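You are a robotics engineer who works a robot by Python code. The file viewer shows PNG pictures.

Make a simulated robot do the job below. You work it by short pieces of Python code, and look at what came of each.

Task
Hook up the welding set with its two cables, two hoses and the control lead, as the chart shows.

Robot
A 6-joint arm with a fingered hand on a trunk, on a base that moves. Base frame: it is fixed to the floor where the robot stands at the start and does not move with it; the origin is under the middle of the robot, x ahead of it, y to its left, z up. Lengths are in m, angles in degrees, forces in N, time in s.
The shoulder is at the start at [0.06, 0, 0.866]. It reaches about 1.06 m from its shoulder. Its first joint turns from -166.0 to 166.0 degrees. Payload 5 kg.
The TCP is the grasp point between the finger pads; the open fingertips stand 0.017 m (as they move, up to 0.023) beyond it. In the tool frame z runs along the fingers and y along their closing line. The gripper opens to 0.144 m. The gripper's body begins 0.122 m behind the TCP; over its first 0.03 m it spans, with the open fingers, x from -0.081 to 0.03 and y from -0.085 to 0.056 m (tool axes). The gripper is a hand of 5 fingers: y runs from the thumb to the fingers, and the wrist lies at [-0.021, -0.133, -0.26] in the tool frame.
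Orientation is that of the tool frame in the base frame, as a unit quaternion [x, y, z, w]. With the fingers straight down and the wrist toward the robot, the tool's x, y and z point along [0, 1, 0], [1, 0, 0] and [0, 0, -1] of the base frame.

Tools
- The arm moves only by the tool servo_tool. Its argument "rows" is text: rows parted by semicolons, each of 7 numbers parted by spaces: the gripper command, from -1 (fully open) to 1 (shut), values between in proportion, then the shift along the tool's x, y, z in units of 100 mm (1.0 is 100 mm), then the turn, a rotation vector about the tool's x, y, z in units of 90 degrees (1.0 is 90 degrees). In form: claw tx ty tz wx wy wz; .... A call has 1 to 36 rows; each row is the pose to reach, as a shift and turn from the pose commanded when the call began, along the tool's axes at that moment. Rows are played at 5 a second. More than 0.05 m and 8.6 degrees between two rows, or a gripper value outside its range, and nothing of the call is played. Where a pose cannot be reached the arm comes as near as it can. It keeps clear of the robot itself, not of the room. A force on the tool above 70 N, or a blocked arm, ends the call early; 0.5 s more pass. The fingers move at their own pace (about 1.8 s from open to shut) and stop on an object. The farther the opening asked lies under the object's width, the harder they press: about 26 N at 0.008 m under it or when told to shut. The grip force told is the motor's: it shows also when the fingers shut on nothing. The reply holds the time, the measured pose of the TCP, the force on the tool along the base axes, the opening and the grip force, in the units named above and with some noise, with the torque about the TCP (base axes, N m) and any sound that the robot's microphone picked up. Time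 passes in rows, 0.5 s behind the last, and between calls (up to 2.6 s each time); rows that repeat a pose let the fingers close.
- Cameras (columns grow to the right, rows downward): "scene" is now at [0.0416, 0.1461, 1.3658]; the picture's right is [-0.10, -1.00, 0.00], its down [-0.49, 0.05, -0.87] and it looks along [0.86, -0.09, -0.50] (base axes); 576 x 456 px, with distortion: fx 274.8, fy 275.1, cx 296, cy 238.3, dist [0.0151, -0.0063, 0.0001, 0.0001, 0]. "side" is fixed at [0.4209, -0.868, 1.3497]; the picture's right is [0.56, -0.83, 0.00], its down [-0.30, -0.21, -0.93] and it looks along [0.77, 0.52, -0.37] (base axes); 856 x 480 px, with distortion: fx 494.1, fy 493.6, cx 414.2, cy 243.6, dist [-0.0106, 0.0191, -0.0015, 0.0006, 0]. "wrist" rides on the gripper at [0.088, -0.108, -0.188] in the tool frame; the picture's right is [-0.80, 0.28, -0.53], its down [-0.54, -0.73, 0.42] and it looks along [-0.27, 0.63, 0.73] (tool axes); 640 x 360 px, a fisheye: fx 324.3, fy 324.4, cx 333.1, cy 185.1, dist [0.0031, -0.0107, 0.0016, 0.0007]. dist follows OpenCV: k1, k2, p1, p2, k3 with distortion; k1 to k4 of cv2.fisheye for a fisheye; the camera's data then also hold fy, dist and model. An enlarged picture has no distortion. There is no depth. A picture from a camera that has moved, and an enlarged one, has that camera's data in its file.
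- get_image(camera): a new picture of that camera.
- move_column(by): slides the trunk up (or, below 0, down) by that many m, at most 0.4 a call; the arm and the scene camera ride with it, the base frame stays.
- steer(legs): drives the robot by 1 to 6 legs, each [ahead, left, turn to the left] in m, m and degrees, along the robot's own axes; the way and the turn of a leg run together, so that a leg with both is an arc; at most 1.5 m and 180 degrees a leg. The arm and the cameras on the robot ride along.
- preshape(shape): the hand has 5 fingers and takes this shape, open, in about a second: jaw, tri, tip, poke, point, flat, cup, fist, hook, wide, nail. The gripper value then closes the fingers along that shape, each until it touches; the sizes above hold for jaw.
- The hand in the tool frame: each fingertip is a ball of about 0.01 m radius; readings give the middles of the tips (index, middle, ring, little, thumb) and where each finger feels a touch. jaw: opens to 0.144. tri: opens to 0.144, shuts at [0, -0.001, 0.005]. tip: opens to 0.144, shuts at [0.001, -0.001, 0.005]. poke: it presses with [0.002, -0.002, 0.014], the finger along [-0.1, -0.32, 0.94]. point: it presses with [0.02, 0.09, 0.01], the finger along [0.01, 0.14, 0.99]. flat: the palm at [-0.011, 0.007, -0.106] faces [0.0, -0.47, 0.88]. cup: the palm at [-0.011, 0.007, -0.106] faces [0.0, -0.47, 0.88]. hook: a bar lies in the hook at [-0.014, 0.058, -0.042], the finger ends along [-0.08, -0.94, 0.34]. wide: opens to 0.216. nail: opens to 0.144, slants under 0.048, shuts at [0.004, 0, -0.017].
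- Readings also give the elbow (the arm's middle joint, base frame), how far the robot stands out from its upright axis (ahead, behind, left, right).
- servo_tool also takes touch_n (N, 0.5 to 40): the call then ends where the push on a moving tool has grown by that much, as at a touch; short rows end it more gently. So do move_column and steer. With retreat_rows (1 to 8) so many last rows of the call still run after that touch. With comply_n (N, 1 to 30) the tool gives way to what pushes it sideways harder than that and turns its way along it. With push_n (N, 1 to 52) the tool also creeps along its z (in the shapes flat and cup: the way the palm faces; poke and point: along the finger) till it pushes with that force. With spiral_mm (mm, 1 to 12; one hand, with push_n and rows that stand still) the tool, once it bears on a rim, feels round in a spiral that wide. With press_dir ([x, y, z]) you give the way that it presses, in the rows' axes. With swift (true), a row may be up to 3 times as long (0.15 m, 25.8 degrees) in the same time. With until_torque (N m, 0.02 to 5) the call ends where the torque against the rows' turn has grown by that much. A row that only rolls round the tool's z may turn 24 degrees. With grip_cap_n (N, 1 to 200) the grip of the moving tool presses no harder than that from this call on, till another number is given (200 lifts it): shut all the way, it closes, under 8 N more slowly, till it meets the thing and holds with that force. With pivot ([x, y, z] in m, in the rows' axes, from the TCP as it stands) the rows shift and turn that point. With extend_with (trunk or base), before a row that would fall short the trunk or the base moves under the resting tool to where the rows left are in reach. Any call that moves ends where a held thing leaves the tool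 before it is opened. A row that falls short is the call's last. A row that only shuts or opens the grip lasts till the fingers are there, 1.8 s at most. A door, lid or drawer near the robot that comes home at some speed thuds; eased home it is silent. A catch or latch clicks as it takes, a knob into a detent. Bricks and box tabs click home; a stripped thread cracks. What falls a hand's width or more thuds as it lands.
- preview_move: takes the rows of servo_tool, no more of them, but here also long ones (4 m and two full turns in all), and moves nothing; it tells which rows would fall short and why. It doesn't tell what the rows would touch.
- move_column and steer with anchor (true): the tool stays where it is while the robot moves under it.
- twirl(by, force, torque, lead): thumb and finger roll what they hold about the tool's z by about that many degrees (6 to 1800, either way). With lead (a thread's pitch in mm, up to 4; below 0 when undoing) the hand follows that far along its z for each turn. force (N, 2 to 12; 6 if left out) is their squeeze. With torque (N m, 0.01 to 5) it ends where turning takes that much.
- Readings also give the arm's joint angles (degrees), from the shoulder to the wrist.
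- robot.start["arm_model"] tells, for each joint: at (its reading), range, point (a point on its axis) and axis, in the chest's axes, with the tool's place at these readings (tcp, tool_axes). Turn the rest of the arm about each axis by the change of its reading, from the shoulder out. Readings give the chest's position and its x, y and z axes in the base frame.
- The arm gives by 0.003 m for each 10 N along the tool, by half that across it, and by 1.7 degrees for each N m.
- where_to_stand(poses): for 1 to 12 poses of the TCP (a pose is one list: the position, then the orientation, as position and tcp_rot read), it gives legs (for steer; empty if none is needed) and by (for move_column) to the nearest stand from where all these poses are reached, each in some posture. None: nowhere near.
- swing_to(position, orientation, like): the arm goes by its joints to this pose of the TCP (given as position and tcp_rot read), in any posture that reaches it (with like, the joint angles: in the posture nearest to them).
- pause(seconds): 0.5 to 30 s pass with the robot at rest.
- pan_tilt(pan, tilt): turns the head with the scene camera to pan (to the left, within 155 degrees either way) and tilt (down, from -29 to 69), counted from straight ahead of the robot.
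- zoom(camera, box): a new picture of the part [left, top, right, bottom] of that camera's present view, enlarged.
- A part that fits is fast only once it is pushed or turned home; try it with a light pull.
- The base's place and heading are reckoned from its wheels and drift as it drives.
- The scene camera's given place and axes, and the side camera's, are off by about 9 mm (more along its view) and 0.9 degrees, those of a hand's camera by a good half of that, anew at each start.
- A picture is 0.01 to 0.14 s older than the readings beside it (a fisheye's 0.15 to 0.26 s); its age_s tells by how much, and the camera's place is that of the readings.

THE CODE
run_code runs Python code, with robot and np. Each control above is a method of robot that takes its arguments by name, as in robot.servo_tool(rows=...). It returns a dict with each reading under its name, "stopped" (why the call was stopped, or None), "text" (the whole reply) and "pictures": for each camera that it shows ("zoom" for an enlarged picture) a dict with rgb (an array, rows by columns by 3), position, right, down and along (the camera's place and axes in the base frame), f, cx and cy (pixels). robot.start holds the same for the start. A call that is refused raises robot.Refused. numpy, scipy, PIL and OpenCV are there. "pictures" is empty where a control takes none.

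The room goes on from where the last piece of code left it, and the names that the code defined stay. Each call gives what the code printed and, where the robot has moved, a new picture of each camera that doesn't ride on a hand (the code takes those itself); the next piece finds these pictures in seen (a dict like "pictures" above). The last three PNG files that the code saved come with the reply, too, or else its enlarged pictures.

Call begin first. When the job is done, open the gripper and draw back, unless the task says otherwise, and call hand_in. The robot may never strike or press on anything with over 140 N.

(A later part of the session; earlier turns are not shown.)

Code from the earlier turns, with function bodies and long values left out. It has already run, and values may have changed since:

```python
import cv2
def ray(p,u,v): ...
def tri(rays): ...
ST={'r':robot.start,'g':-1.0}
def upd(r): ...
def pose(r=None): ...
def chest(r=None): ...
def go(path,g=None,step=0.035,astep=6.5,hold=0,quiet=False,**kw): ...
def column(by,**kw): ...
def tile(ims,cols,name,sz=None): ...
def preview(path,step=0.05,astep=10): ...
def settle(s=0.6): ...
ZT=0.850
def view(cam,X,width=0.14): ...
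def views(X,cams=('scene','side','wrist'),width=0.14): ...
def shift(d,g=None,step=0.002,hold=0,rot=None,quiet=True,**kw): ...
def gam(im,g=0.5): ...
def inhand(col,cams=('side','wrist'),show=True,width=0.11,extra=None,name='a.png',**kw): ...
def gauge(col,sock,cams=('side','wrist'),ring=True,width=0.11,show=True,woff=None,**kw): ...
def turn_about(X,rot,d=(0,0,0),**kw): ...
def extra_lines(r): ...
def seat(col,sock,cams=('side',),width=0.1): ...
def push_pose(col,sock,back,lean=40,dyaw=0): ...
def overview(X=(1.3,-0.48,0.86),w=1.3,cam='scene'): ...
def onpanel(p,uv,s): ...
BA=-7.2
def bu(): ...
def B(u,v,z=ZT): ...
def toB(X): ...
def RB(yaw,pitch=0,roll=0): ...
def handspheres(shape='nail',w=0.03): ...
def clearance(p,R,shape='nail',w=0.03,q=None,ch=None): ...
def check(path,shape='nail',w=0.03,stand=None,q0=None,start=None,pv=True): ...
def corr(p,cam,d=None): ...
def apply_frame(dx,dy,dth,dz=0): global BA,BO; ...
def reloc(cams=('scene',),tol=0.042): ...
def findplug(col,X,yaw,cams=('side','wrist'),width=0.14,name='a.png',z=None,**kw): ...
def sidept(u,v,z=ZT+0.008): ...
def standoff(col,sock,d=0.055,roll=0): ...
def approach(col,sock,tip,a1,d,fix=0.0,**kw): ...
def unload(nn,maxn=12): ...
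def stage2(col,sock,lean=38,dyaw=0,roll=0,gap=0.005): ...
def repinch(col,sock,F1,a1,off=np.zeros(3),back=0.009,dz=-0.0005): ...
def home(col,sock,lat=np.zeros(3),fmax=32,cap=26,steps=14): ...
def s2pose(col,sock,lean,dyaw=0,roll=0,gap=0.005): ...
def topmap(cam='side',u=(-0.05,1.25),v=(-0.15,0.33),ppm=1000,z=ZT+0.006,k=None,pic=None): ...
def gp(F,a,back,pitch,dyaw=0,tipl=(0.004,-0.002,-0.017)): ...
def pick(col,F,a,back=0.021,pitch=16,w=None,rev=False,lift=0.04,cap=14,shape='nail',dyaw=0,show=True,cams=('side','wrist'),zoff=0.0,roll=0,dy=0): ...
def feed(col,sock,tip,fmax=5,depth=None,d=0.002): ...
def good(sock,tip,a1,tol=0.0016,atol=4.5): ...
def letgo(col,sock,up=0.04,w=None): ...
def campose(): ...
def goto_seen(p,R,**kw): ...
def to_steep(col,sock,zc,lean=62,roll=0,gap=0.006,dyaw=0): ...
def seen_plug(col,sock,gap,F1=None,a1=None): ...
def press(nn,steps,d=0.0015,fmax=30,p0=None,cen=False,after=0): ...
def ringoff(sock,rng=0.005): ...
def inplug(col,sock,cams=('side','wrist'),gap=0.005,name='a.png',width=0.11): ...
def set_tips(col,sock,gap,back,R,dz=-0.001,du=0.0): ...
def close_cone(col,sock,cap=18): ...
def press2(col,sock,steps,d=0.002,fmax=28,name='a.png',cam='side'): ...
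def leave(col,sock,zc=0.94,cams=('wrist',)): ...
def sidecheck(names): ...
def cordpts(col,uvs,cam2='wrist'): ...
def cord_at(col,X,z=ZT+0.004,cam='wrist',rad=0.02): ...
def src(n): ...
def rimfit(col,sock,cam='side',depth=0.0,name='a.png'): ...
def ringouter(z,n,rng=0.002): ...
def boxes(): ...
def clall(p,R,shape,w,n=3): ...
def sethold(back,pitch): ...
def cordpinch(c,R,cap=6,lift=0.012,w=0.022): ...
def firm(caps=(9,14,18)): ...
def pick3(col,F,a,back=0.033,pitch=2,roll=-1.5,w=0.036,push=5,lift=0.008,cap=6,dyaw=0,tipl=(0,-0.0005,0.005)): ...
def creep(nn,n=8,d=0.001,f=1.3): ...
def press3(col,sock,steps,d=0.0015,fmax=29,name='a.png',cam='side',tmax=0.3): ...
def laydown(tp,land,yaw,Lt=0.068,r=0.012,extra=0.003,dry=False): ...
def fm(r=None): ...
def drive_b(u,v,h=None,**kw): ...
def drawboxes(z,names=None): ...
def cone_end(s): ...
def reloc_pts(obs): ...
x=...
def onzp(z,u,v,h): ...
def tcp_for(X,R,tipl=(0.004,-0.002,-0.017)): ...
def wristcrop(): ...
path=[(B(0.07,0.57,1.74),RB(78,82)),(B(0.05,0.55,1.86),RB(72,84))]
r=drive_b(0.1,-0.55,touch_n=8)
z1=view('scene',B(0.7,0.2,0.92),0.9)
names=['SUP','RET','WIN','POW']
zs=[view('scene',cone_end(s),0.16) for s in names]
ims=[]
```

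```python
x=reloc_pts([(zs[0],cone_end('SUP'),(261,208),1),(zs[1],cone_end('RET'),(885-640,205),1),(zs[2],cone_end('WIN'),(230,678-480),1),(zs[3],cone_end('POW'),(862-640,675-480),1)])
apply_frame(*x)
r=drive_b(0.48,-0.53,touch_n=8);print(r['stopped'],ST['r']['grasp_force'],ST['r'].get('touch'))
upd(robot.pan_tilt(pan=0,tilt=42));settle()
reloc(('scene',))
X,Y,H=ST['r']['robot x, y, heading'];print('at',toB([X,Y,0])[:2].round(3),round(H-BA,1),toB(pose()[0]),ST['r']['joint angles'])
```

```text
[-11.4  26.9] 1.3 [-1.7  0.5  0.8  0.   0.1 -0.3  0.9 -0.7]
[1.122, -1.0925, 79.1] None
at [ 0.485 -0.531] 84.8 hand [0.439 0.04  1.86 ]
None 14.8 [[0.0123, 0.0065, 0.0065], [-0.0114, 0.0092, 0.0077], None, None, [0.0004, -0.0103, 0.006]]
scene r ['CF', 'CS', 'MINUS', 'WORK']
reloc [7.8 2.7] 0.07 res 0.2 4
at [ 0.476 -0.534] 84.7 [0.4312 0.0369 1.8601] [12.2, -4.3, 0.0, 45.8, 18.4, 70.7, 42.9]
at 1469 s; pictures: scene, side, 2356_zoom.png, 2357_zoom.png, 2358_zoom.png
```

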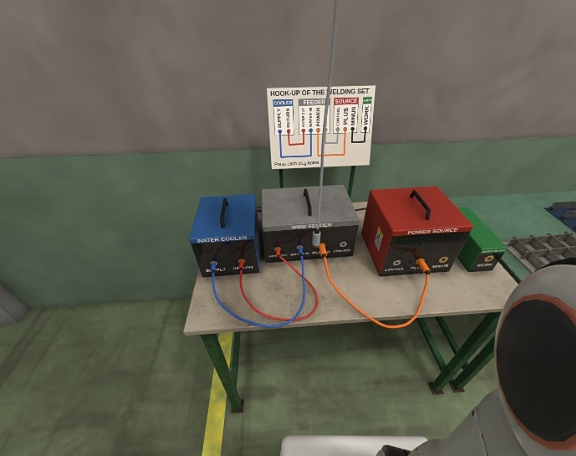

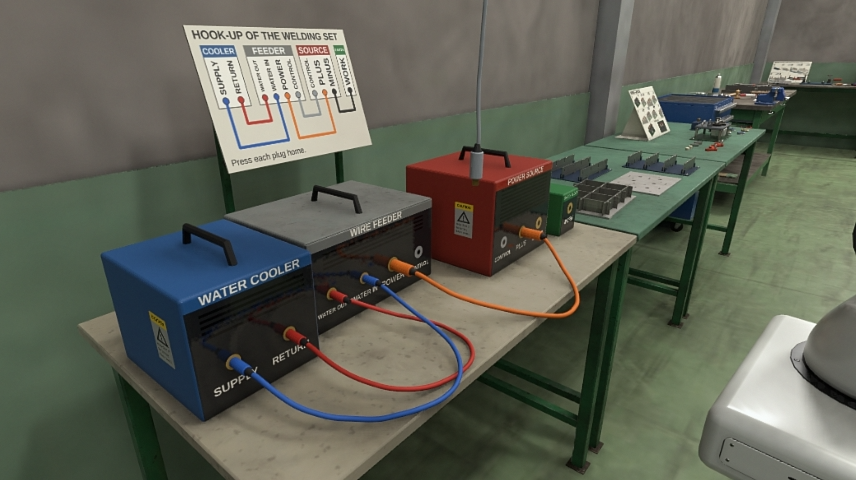

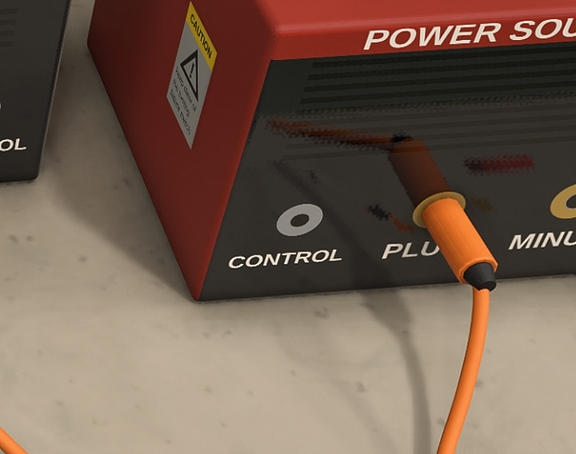

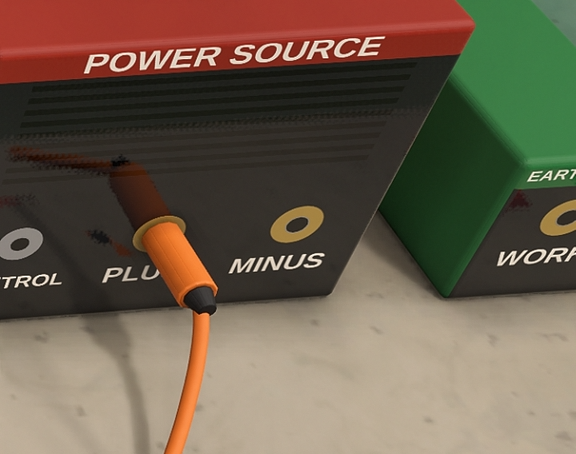

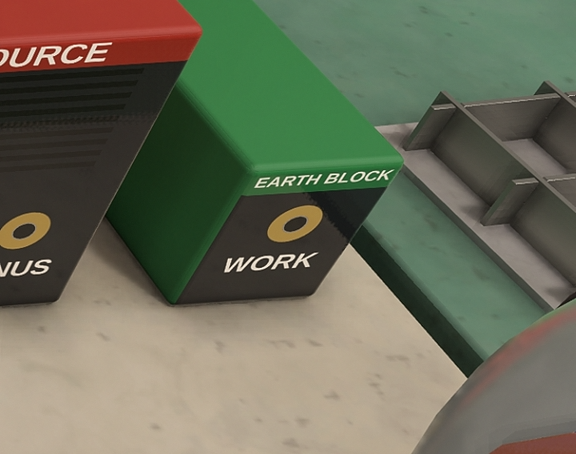

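```python
p,R=pose();Xh=p-[0,0,0.69]
zs3=views(Xh,('side','scene'),0.14);tile([gam(z['rgb'],0.6) for z in zs3],2,'a.png')
q=check([(B(0.52,0.12,1.75),RB(88,82)),(B(0.58,0.235,1.60),RB(92,82))],'tri')
c=chest()[0];H=ST['r']['robot x, y, heading'][2]
for cz in (1.05,0.94):
    print(cz);s0=(B(0.58,0.235,1.60),RB(92,82))
    check([s0,(B(0.60,0.10,1.50),RB(95,78)),(B(0.64,0.0,1.36),RB(95,62)),(B(0.70,-0.03,1.20),RB(95,42)),(B(0.75,0.0,1.05),RB(92,18)),standoff('grey','CS',0.052,8),standoff('grey','CS',-0.011,8)],'tri',0.02,stand=(c[0],c[1],H,cz),q0=q,start=s0)
for roll in (-5,0,8,15): print(roll,clall(*standoff('grey','CS',-0.011,roll),'tri',0.02))
```

```text
[0.52 0.12 1.75] [-22.  -5.  66. -87.  76. 118.] min|j6| 54 maxj4 67 (0.495, 'upper arm', 'table') 
[0.58  0.235 1.6  ] [ -8.   0.  84. -85.  47. 145.] min|j6| 47 maxj4 84 (0.46, 'curled', 'source') 
every row is in reach
1.05
[0.58  0.235 1.6  ] [ -8.   9.  54. -69.  58. 116.] min|j6| 58 maxj4 54 (0.433, 'upper arm', 'table') 
[0.6 0.1 1.5] [ -3. -20.  96. -65.  45. 124.] min|j6| 45 maxj4 96 (0.396, 'curled', 'source') 
[ 0.64 -0.    1.36] [  7. -35. 116. -47.  44.  99.] min|j6| 44 maxj4 116 (0.322, 'index', 'source') 
[ 0.7  -0.03  1.2 ] [ 18. -31. 126. -39.  43.  80.] min|j6| 43 maxj4 126 (0.216, 'index', 'source') 
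[ 0.75 -0.    1.05] [ 16.  -7. 118. -54.  52.  83.] min|j6| 44 maxj4 125 (0.142, 'index', 'cord PLUS') 
[0.75  0.084 0.934] [ 13.  23.  94. -52.  68.  74.] min|j6| 55 maxj4 114 (0.041, 'index', 'plug PLUS') 
[0.749 0.147 0.934] [ 11.  33.  79. -52.  74.  71.] min|j6| 70 maxj4 89 (-0.004, 'thumb base', 'source') 
0.94
[0.58  0.235 1.6  ] [ -8.  28.  12. -63.  73.  91.] min|j6| 73 maxj4 12 (0.363, 'upper arm', 'table') IK ERR 0.030
[0.6 0.1 1.5] [ -3. -12.  72. -57.  57. 103.] min|j6| 57 maxj4 72 (0.367, 'upper arm', 'table') IK ERR 0.011
[ 0.64 -0.    1.36] [  7. -29.  96. -44.  58.  85.] min|j6| 57 maxj4 96 (0.322, 'index', 'source') 
[ 0.7  -0.03  1.2 ] [ 18. -28. 109. -37.  58.  67.] min|j6| 58 maxj4 109 (0.216, 'index', 'source') 
[ 0.75 -0.    1.05] [ 16.  -9. 105. -51.  67.  66.] min|j6| 60 maxj4 108 (0.142, 'index', 'cord PLUS') 
[0.75  0.084 0.934] [ 13.  19.  84. -53.  83.  61.] min|j6| 70 maxj4 102 (0.041, 'index', 'plug PLUS') 
[0.749 0.147 0.934] [ 11.  29.  69. -55.  89.  58.] min|j6| 85 maxj4 79 (-0.004, 'thumb base', 'source') 
-5 [(-1, 'thumb base', 'source'), (43, 'index', 'plug PLUS'), (61, 'index', 'cord PLUS')]
0 [(-3, 'thumb base', 'source'), (40, 'index', 'plug PLUS'), (58, 'index', 'cord PLUS')]
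8 [(-4, 'thumb base', 'source'), (35, 'index', 'plug PLUS'), (54, 'index', 'cord PLUS')]
15 [(-4, 'thumb base', 'source'), (31, 'index', 'plug PLUS'), (51, 'curled', 'cord PLUS')]
at 1470 s; pictures: scene, side, a.png
```

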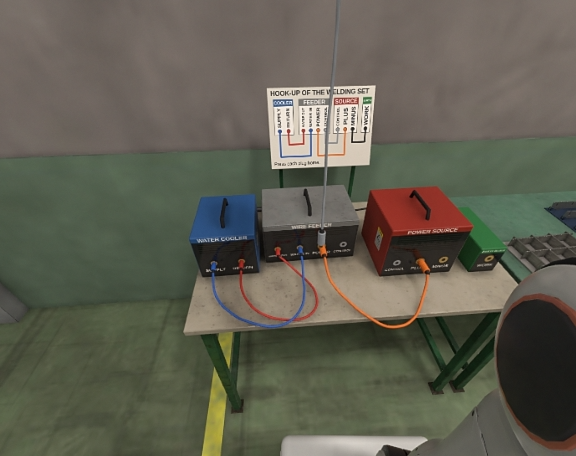

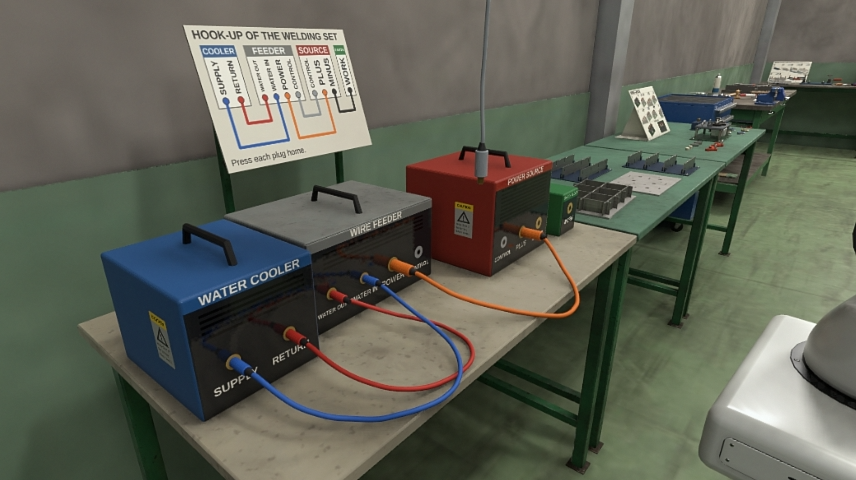

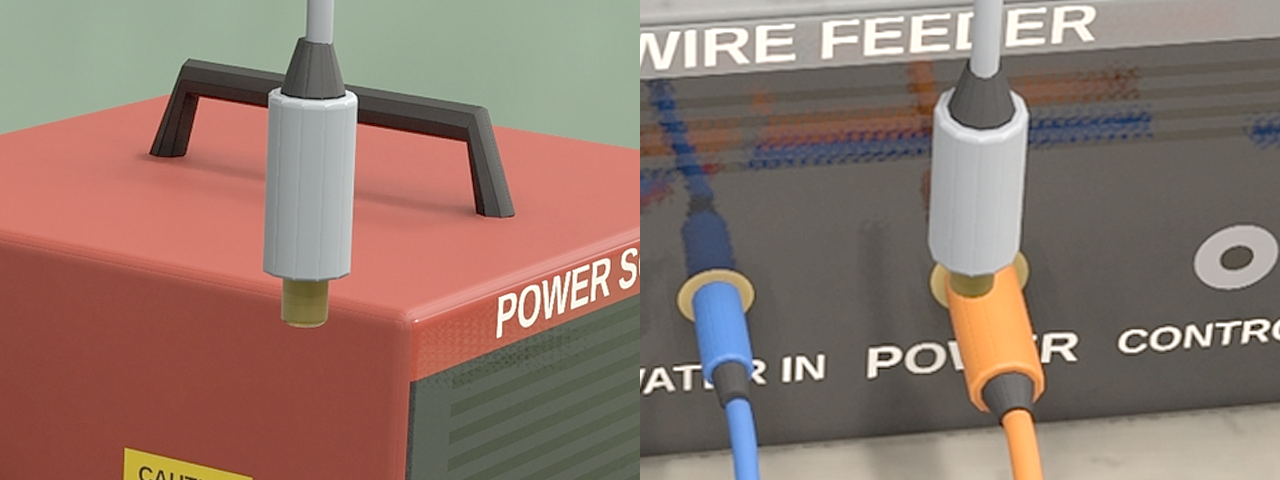

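```python
tp,res=tri([ray(zs3[0],304,322),ray(zs3[1],972-640,287)])[:2];print(toB(tp)-toB(p),res);drop=p[2]-tp[2]
path=[(B(0.52,0.12,1.76),RB(115,83)),(B(0.582,0.20,1.66),RB(105,83))];check(path,'tri')
r=go(path,step=0.008,astep=2,quiet=True,touch_n=5);print(r['stopped']);settle()
r=column(-(pose()[0][2]-drop-ZT-0.03),touch_n=5);r=settle(8);ST['cmd']=pose();print(toB(pose()[0]),chest()[0][2],r['grasp_force'],r.get('touch'))
tps=[]
Xh=pose()[0]-[0,0,0.68]
ims=[]
for k in range(2):
    zs3=views(Xh,('side','scene'),0.2);ims+=[gam(z['rgb'],0.6) for z in zs3];settle(0.7)
tile(ims,2,'a.png')
```

```text
[ 0.005   0.0064 -0.7107] [8.174615994289297e-05, 8.174615994270261e-05]
[0.52 0.12 1.76] [  1. -12.  72. -22.  42.  84.] min|j6| 42 maxj4 72 (0.495, 'upper arm', 'table') 
[0.582 0.2   1.66 ] [  1.  -6.  82. -48.  29. 117.] min|j6| 29 maxj4 82 (0.495, 'upper arm', 'table') 
every row is in reach
None
[1.119, -1.09, 1.1082] None
[0.5818 0.2013 1.5905] 1.1082 14.6 [[0.0114, 0.0083, 0.0068], [-0.0115, 0.009, 0.0057], None, None, [0.0015, -0.0101, 0.0058]]
at 1498 s; pictures: scene, side, a.png
```

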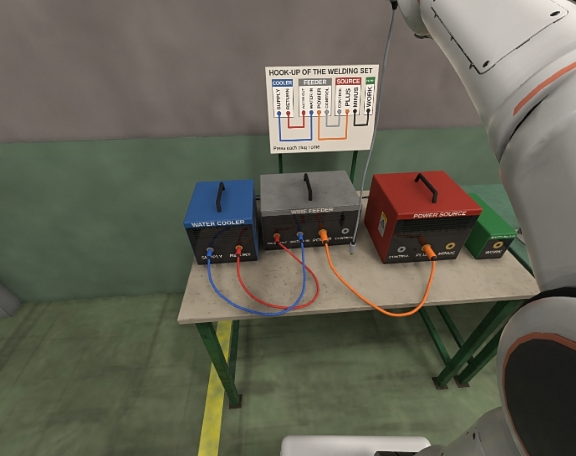

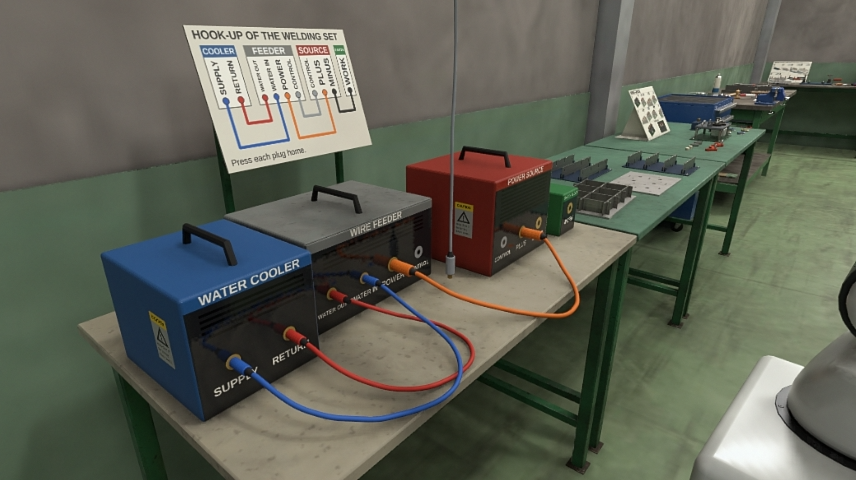

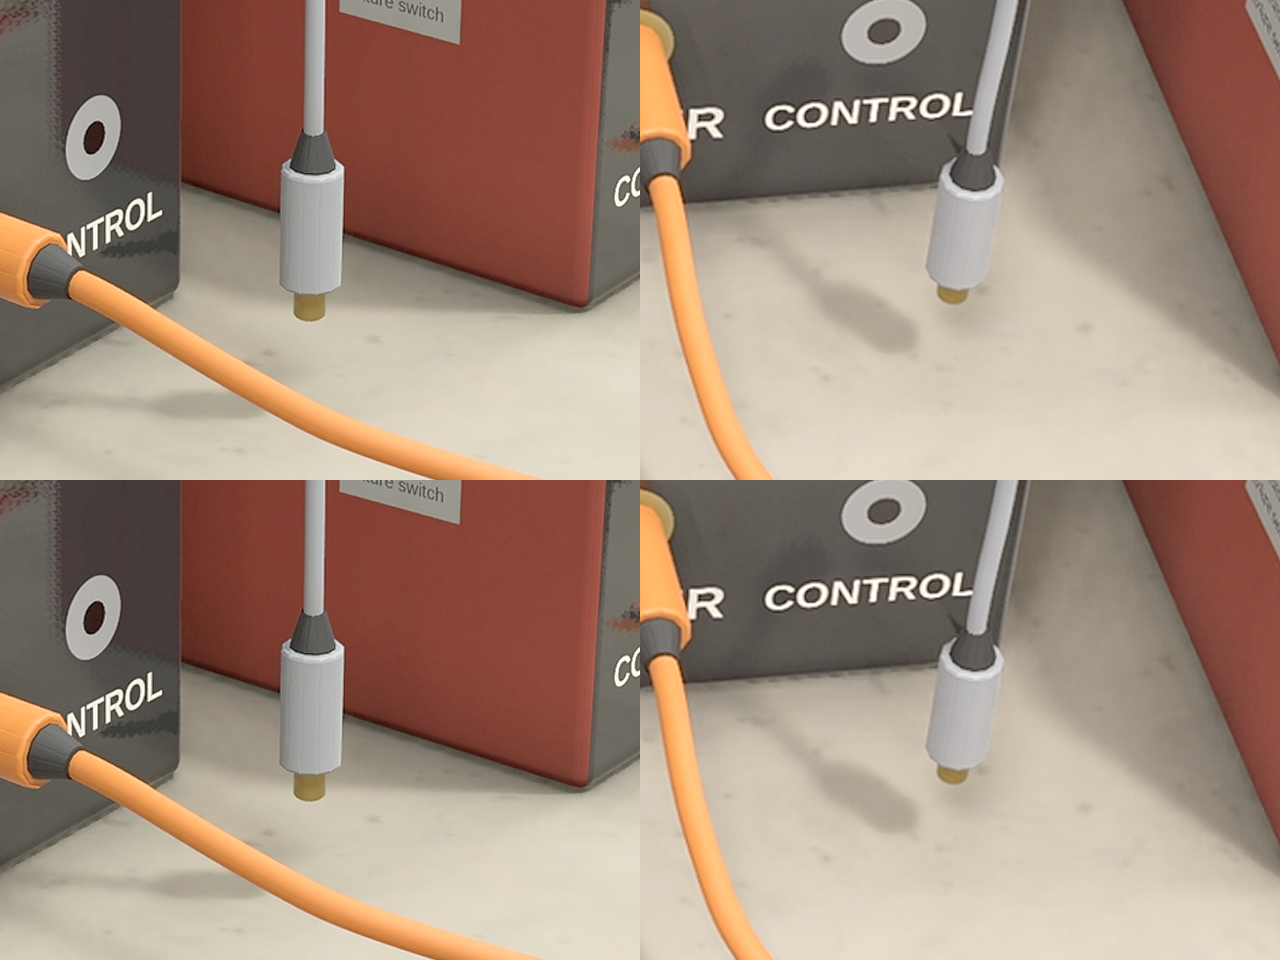

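```python
tp,res=tri([ray(zs3[0],310,315),ray(zs3[1],952-640,295)])[:2];print(toB(tp),res)
p,R=pose();U,V=bu();dirv=U*np.cos(np.radians(103))+V*np.sin(np.radians(103))
d=B(0.583,0.228,ZT)-tp;pa=p+d+[0,0,0.008];pb=p+d
path=[(pa,R),(pb-dirv*0.005,R)]+[(pb-dirv*s+[0,0,dz],R) for s,dz in((0.03,-0.004),(0.06,-0.016),(0.09,-0.036),(0.115,-0.058))]
r=go(path[:1],step=0.003,quiet=True,touch_n=5);settle(3)
r=go(path[1:],step=0.004,quiet=True,touch_n=5);print(r['stopped']);settle()
zs3=views(B(0.6,0.18,0.88),('side','scene'),0.25);tile([gam(z['rgb'],0.6) for z in zs3],2,'a.png')
```

```text
[0.5842 0.2059 0.8819] [0.0002903573191931365, 0.00029035731919320186]
None
at 1513 s; pictures: scene, side, a.png
```

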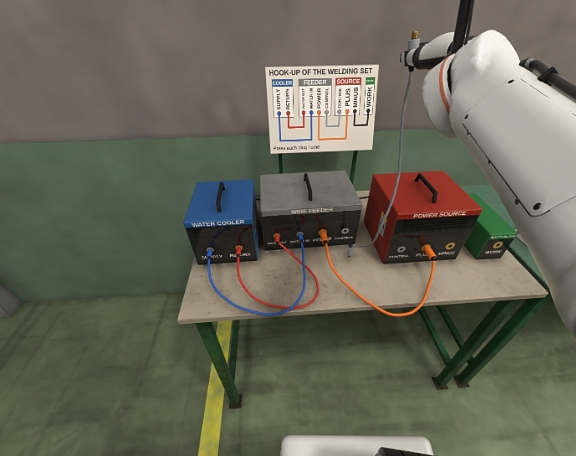

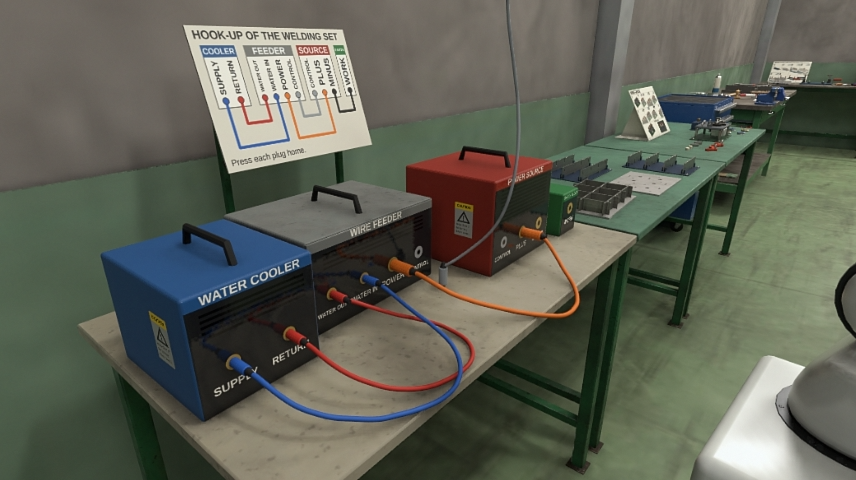

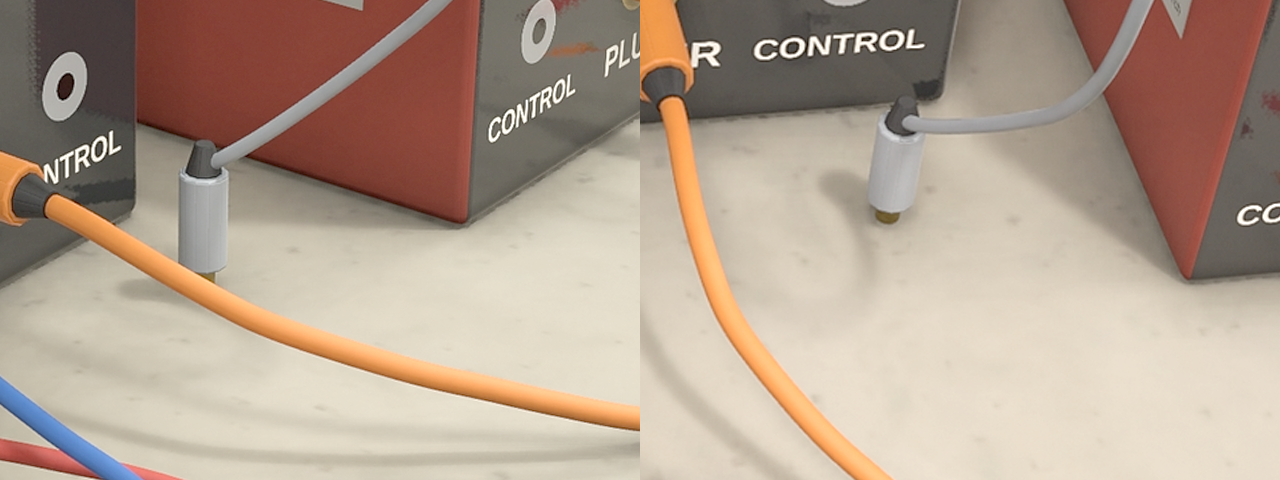

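```python
ims=[]
check([(pose()[0]-dirv*0.13,RB(105,75))],'tri')
for k in range(3):
    r=shift(-dirv*0.04,step=0.004,touch_n=4);settle();ims.append(gam(view('side',B(0.6,0.18,0.88),0.25)['rgb'],0.6))
ims.append(gam(view('scene',B(0.6,0.18,0.88),0.25)['rgb'],0.6));tile(ims,2,'a.png');print(toB(pose()[0]))
```

```text
[ 0.634 -0.014  1.5  ] [ 23. -38. 114.   3.  30.  62.] min|j6| 16 maxj4 114 (0.39, 'curled', 'source') 
every row is in reach
[0.6289 0.0049 1.4987]
at 1522 s; pictures: scene, side, a.png
```

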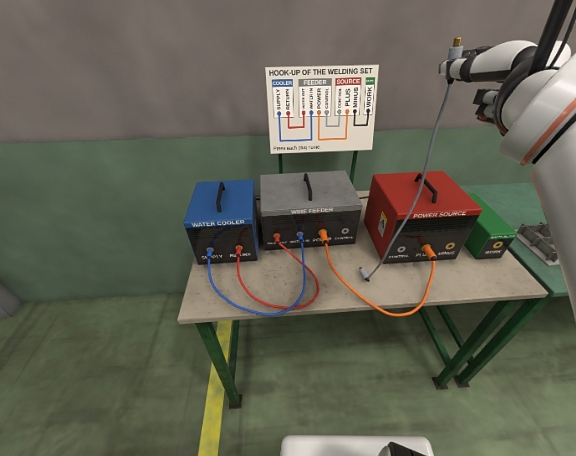

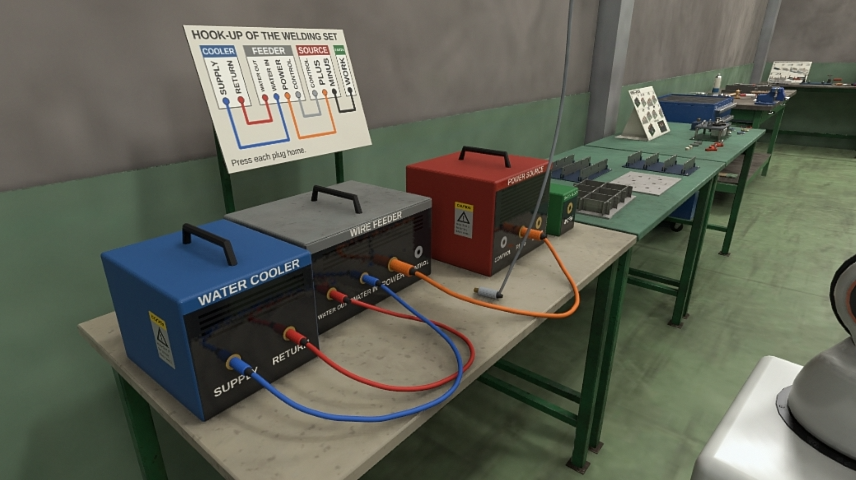

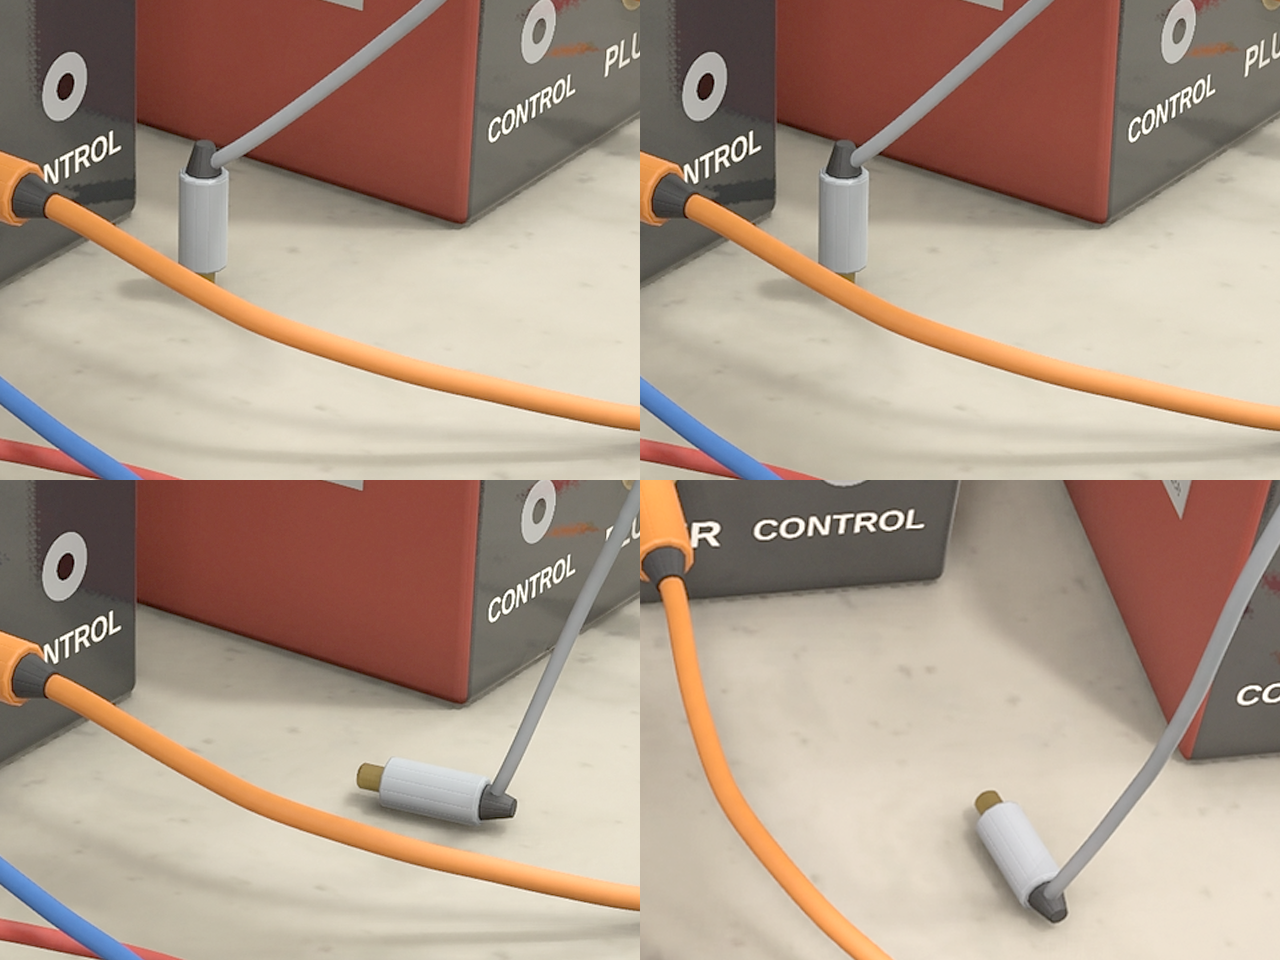

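```python
path=[(B(0.66,-0.05,1.47),RB(100,62))];check(path,'tri')
r=go(path,step=0.006,astep=2,quiet=True,touch_n=5);settle()
ims=[gam(view('side',B(0.65,0.03,0.95),0.5)['rgb'],0.6)]
r=column(0.94-chest()[0][2],touch_n=5);r=settle();ST['cmd']=pose();print(toB(pose()[0]),r['grasp_force'],r.get('touch'))
ims+=[gam(view('side',B(0.65,0.03,0.95),0.5)['rgb'],0.6)]
path=[(B(0.71,-0.05,1.17),RB(98,35))];check(path,'tri')
r=go(path,step=0.008,astep=2,quiet=True,touch_n=5);settle()
ims+=[gam(z['rgb'],0.6) for z in views(B(0.65,0.03,0.92),('side','scene'),0.5)]
tile(ims,2,'a.png')
```

```text
[ 0.66 -0.05  1.47] [ 24. -38. 111. -14.  46.  62.] min|j6| 28 maxj4 117 (0.44, 'index', 'source') 
would fall short: row 1, 2, 3 (row 1: the arm would meet the robot's body; short by 0.02 m and 7.0 degrees; another posture of the arm reaches the last pose; with extend_with the robot looks for a place from which the rows are in reach)
OFF TARGET [-0.0256  0.0577  0.0287]
[1.1186, -1.0896, 1.1067] None
[0.6298 0.0061 1.4968] 14.7 [[0.0114, 0.0078, 0.0076], [-0.0114, 0.0094, 0.0057], None, None, [0.0013, -0.0098, 0.0057]]
[ 0.71 -0.05  1.17] [ 22. -29. 134. -36.  35.  75.] min|j6| 19 maxj4 134 (0.216, 'index', 'source') 
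would fall short: row 1, 2, 3, 4, 5, 6, 7 (row 1: the arm would meet the robot's body; short by 0.033 m and 5.0 degrees; another posture of the arm reaches the last pose; with extend_with the robot looks for a place from which the rows are in reach)
OFF TARGET [-0.0562  0.0473  0.2509]
at 1527 s; pictures: scene, side, a.png
```

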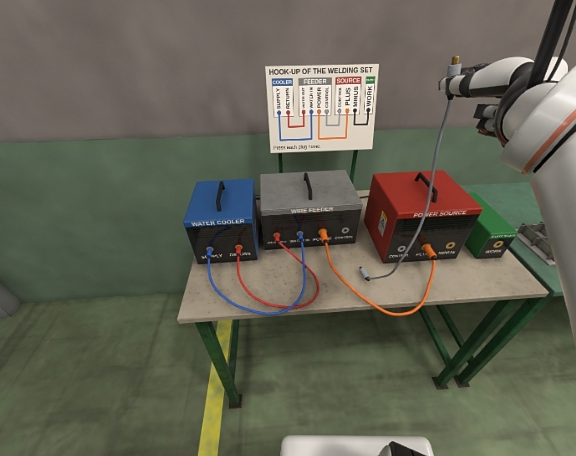

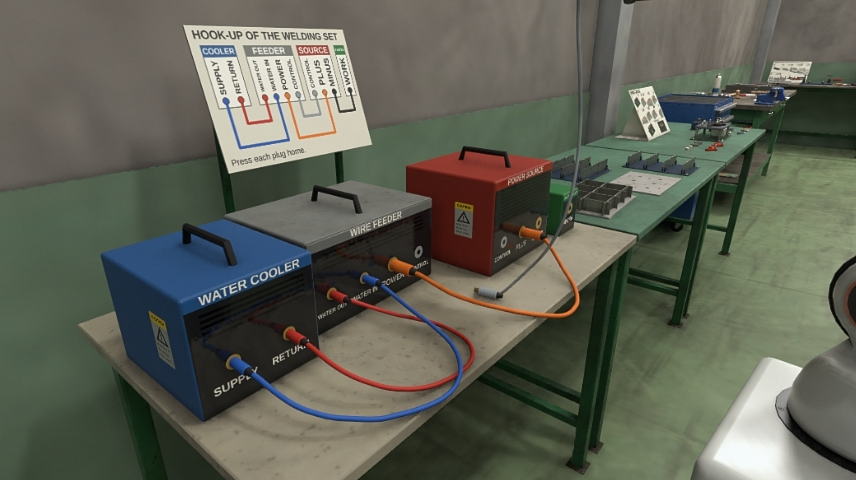

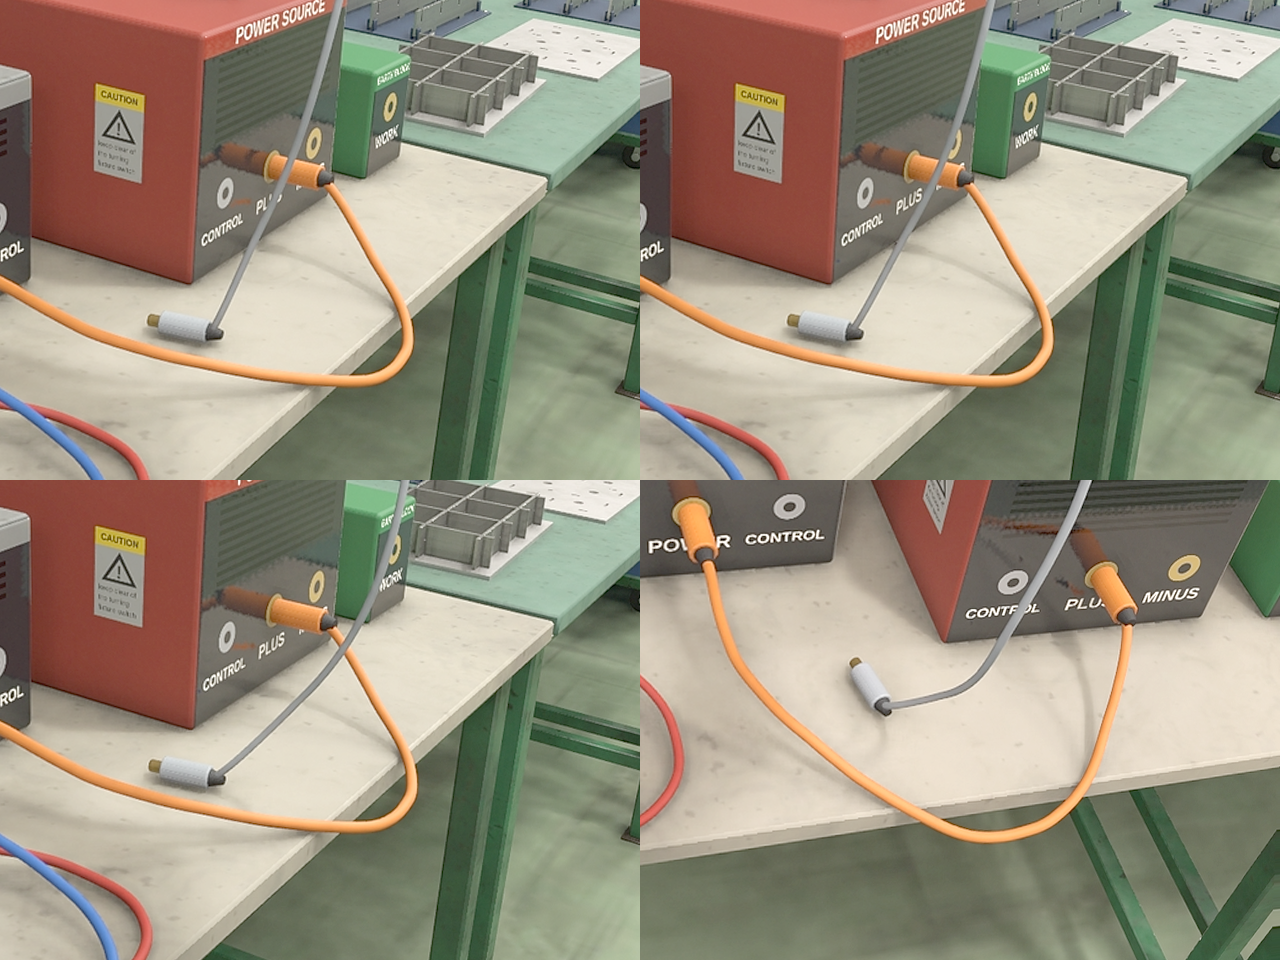

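```python
r=settle();ST['cmd']=pose();print(toB(pose()[0]),r['joint angles'],r.get('elbow'),chest()[0],pose()[1].apply([1,0,0]))
for path in ([(B(0.66,0.06,1.42),RB(95,55)),(B(0.69,0.05,1.3),RB(95,38)),(B(0.72,0.03,1.18),RB(93,20)),(B(0.745,0.04,1.05),RB(92,8))],):
    check(path,'tri')
```

```text
[0.6363 0.0007 1.474 ] [21.2, -38.6, 0.0, 120.9, 8.2, 19.1, 65.8] [1.0331, -1.1907, 1.4054] [ 1.1186 -1.0897  1.1068] [-0.0253  0.1788  0.9836]
[0.66 0.06 1.42] [  8. -22. 103. -46.  50.  91.] min|j6| 28 maxj4 116 (0.351, 'thumb', 'source') 
[0.69 0.05 1.3 ] [ 11. -17. 107. -47.  55.  81.] min|j6| 51 maxj4 107 (0.238, 'index', 'source') 
[0.72 0.03 1.18] [ 11.  -7. 109. -53.  62.  77.] min|j6| 57 maxj4 109 (0.153, 'index', 'source') 
[0.745 0.04  1.05 ] [ 12.   8. 109. -59.  60.  82.] min|j6| 60 maxj4 110 (0.106, 'index', 'source') 
every row is in reach
at 1528 s; pictures: scene, side
```

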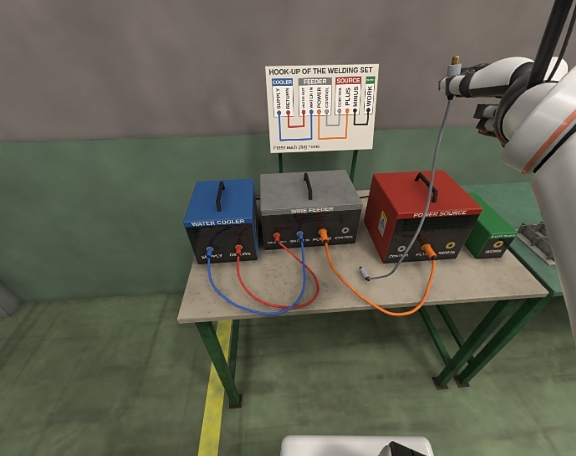

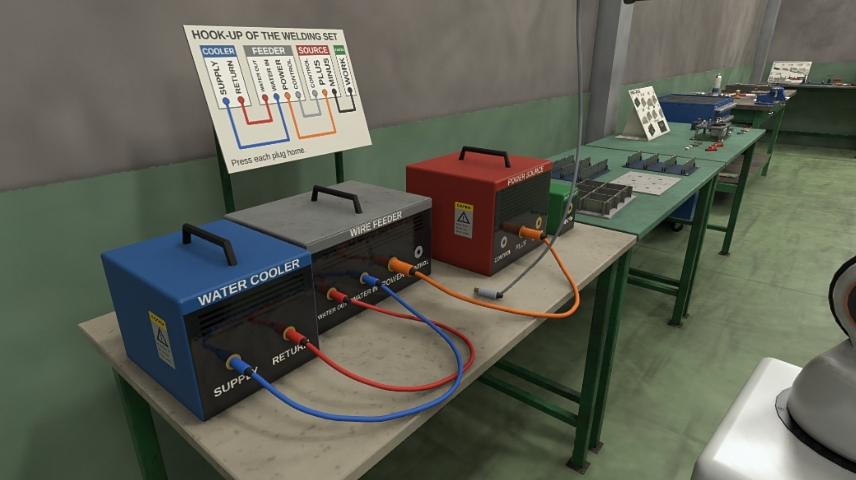

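```python
ims=[]
for wp in [(B(0.64,0.05,1.44),RB(95,52)),(B(0.65,0.02,1.32),RB(92,30)),(B(0.68,0.01,1.2),RB(92,15))]:
    t=preview([wp])['text'];
    if 'every row' not in t: print(t[:300]);break
    r=go(wp,step=0.008,astep=2,quiet=True,touch_n=5);r=settle();print(toB(pose()[0]),r['grasp_force'],r.get('touch'))
    ims+=[gam(view('side',B(0.65,0.0,0.98),0.6)['rgb'],0.6)]
ims+=[gam(view('scene',B(0.65,0.03,0.9),0.5)['rgb'],0.6)]
tile(ims,2,'a.png')
```

```text
[0.6391 0.0517 1.4403] 15.2 [[0.0121, 0.0084, 0.007], [-0.0116, 0.0089, 0.0062], None, None, [0.0013, -0.0099, 0.0062]]
[0.647  0.0206 1.3182] 15.2 [[0.0121, 0.0081, 0.0063], [-0.0106, 0.0085, 0.0059], None, None, [0.001, -0.0105, 0.0061]]
[0.6771 0.0123 1.2007] 14.8 [[0.0119, 0.0074, 0.0068], [-0.0117, 0.0092, 0.0059], None, None, [0.0012, -0.0096, 0.0054]]
at 1544 s; pictures: scene, side, a.png
```

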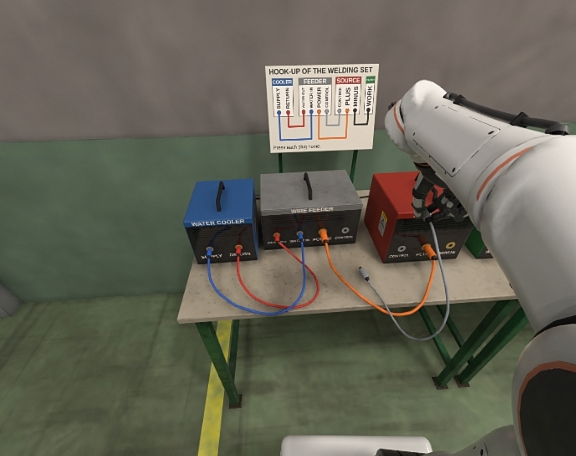

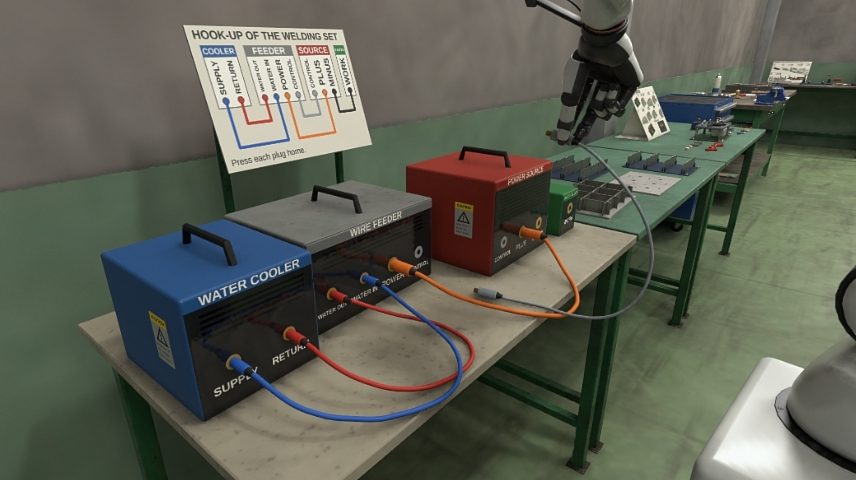

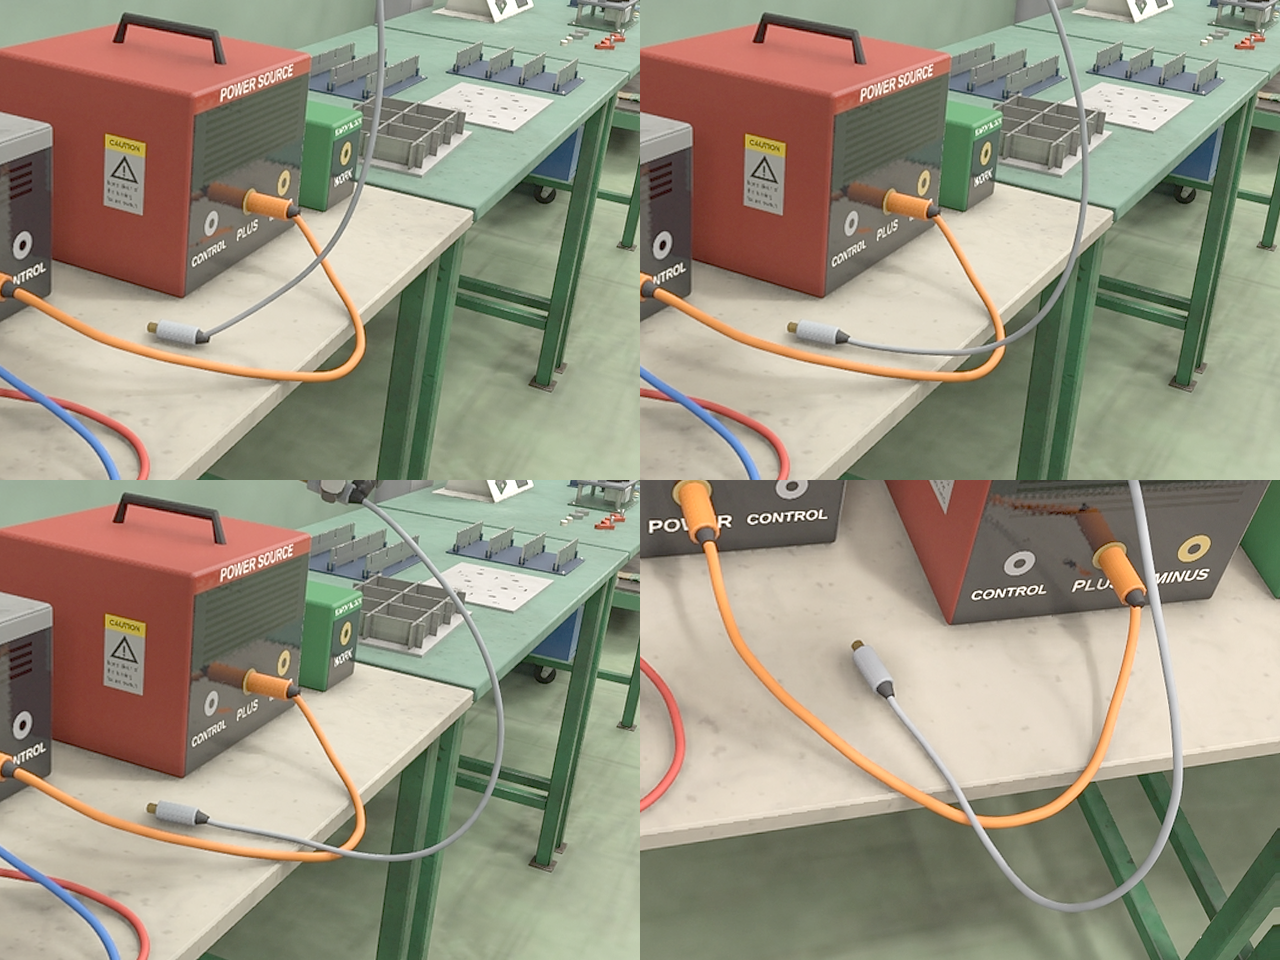

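```python
wp=(B(0.745,0.05,1.17),RB(92,8));check([wp],'tri');r=go(wp,step=0.008,astep=2,quiet=True,touch_n=5);settle()
r=column(0.94-chest()[0][2],touch_n=5);r=settle();ST['cmd']=pose();print(toB(pose()[0]),r['grasp_force'],r.get('touch'))
ps,Rs=standoff('grey','CS',0.056,roll=8);check([(ps,Rs)],'tri')
r=go((ps,Rs),step=0.006,astep=2,quiet=True,touch_n=5);st=r['stopped'];r=settle(1);print(st,r['grasp_force'],r.get('touch'),r['mean force'],r['torque'])
tip,a1=gauge('grey','CS',width=0.12)
```

```text
[0.745 0.05  1.17 ] [ 11.   5.  95. -58.  77.  64.] min|j6| 76 maxj4 103 (0.13, 'index', 'source') 
every row is in reach
[1.1198, -1.0891, 0.9408] None
[0.743  0.0506 1.0043] 14.7 [[0.0117, 0.0071, 0.0073], [-0.0104, 0.0086, 0.0064], None, None, [0.001, -0.0104, 0.0054]]
[0.75  0.08  0.934] [ 13.  18.  85. -53.  83.  61.] min|j6| 79 maxj4 92 (0.038, 'index', 'cord PLUS') 
every row is in reach
None 15.1 [[0.0121, 0.0064, 0.0075], [-0.0106, 0.0089, 0.0068], None, None, [0.0013, -0.0097, 0.0054]] [0.02, 0.35, -0.64] [0.0, -0.03, 0.01]
ring [ 0.2 -4.7  0.1] 0.1
tip-socket (right,in,up) mm [  0.2 -50.4  -1.9] yaw err -0.1 pitch -0.2 hand [ 0.0261 -0.0022  0.0124] [ 0.9967 -0.0677  0.045 ] (array([0.33, 0.35]), array([-0.1, -0.1]))
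at 1564 s; pictures: scene, side, a.png
```

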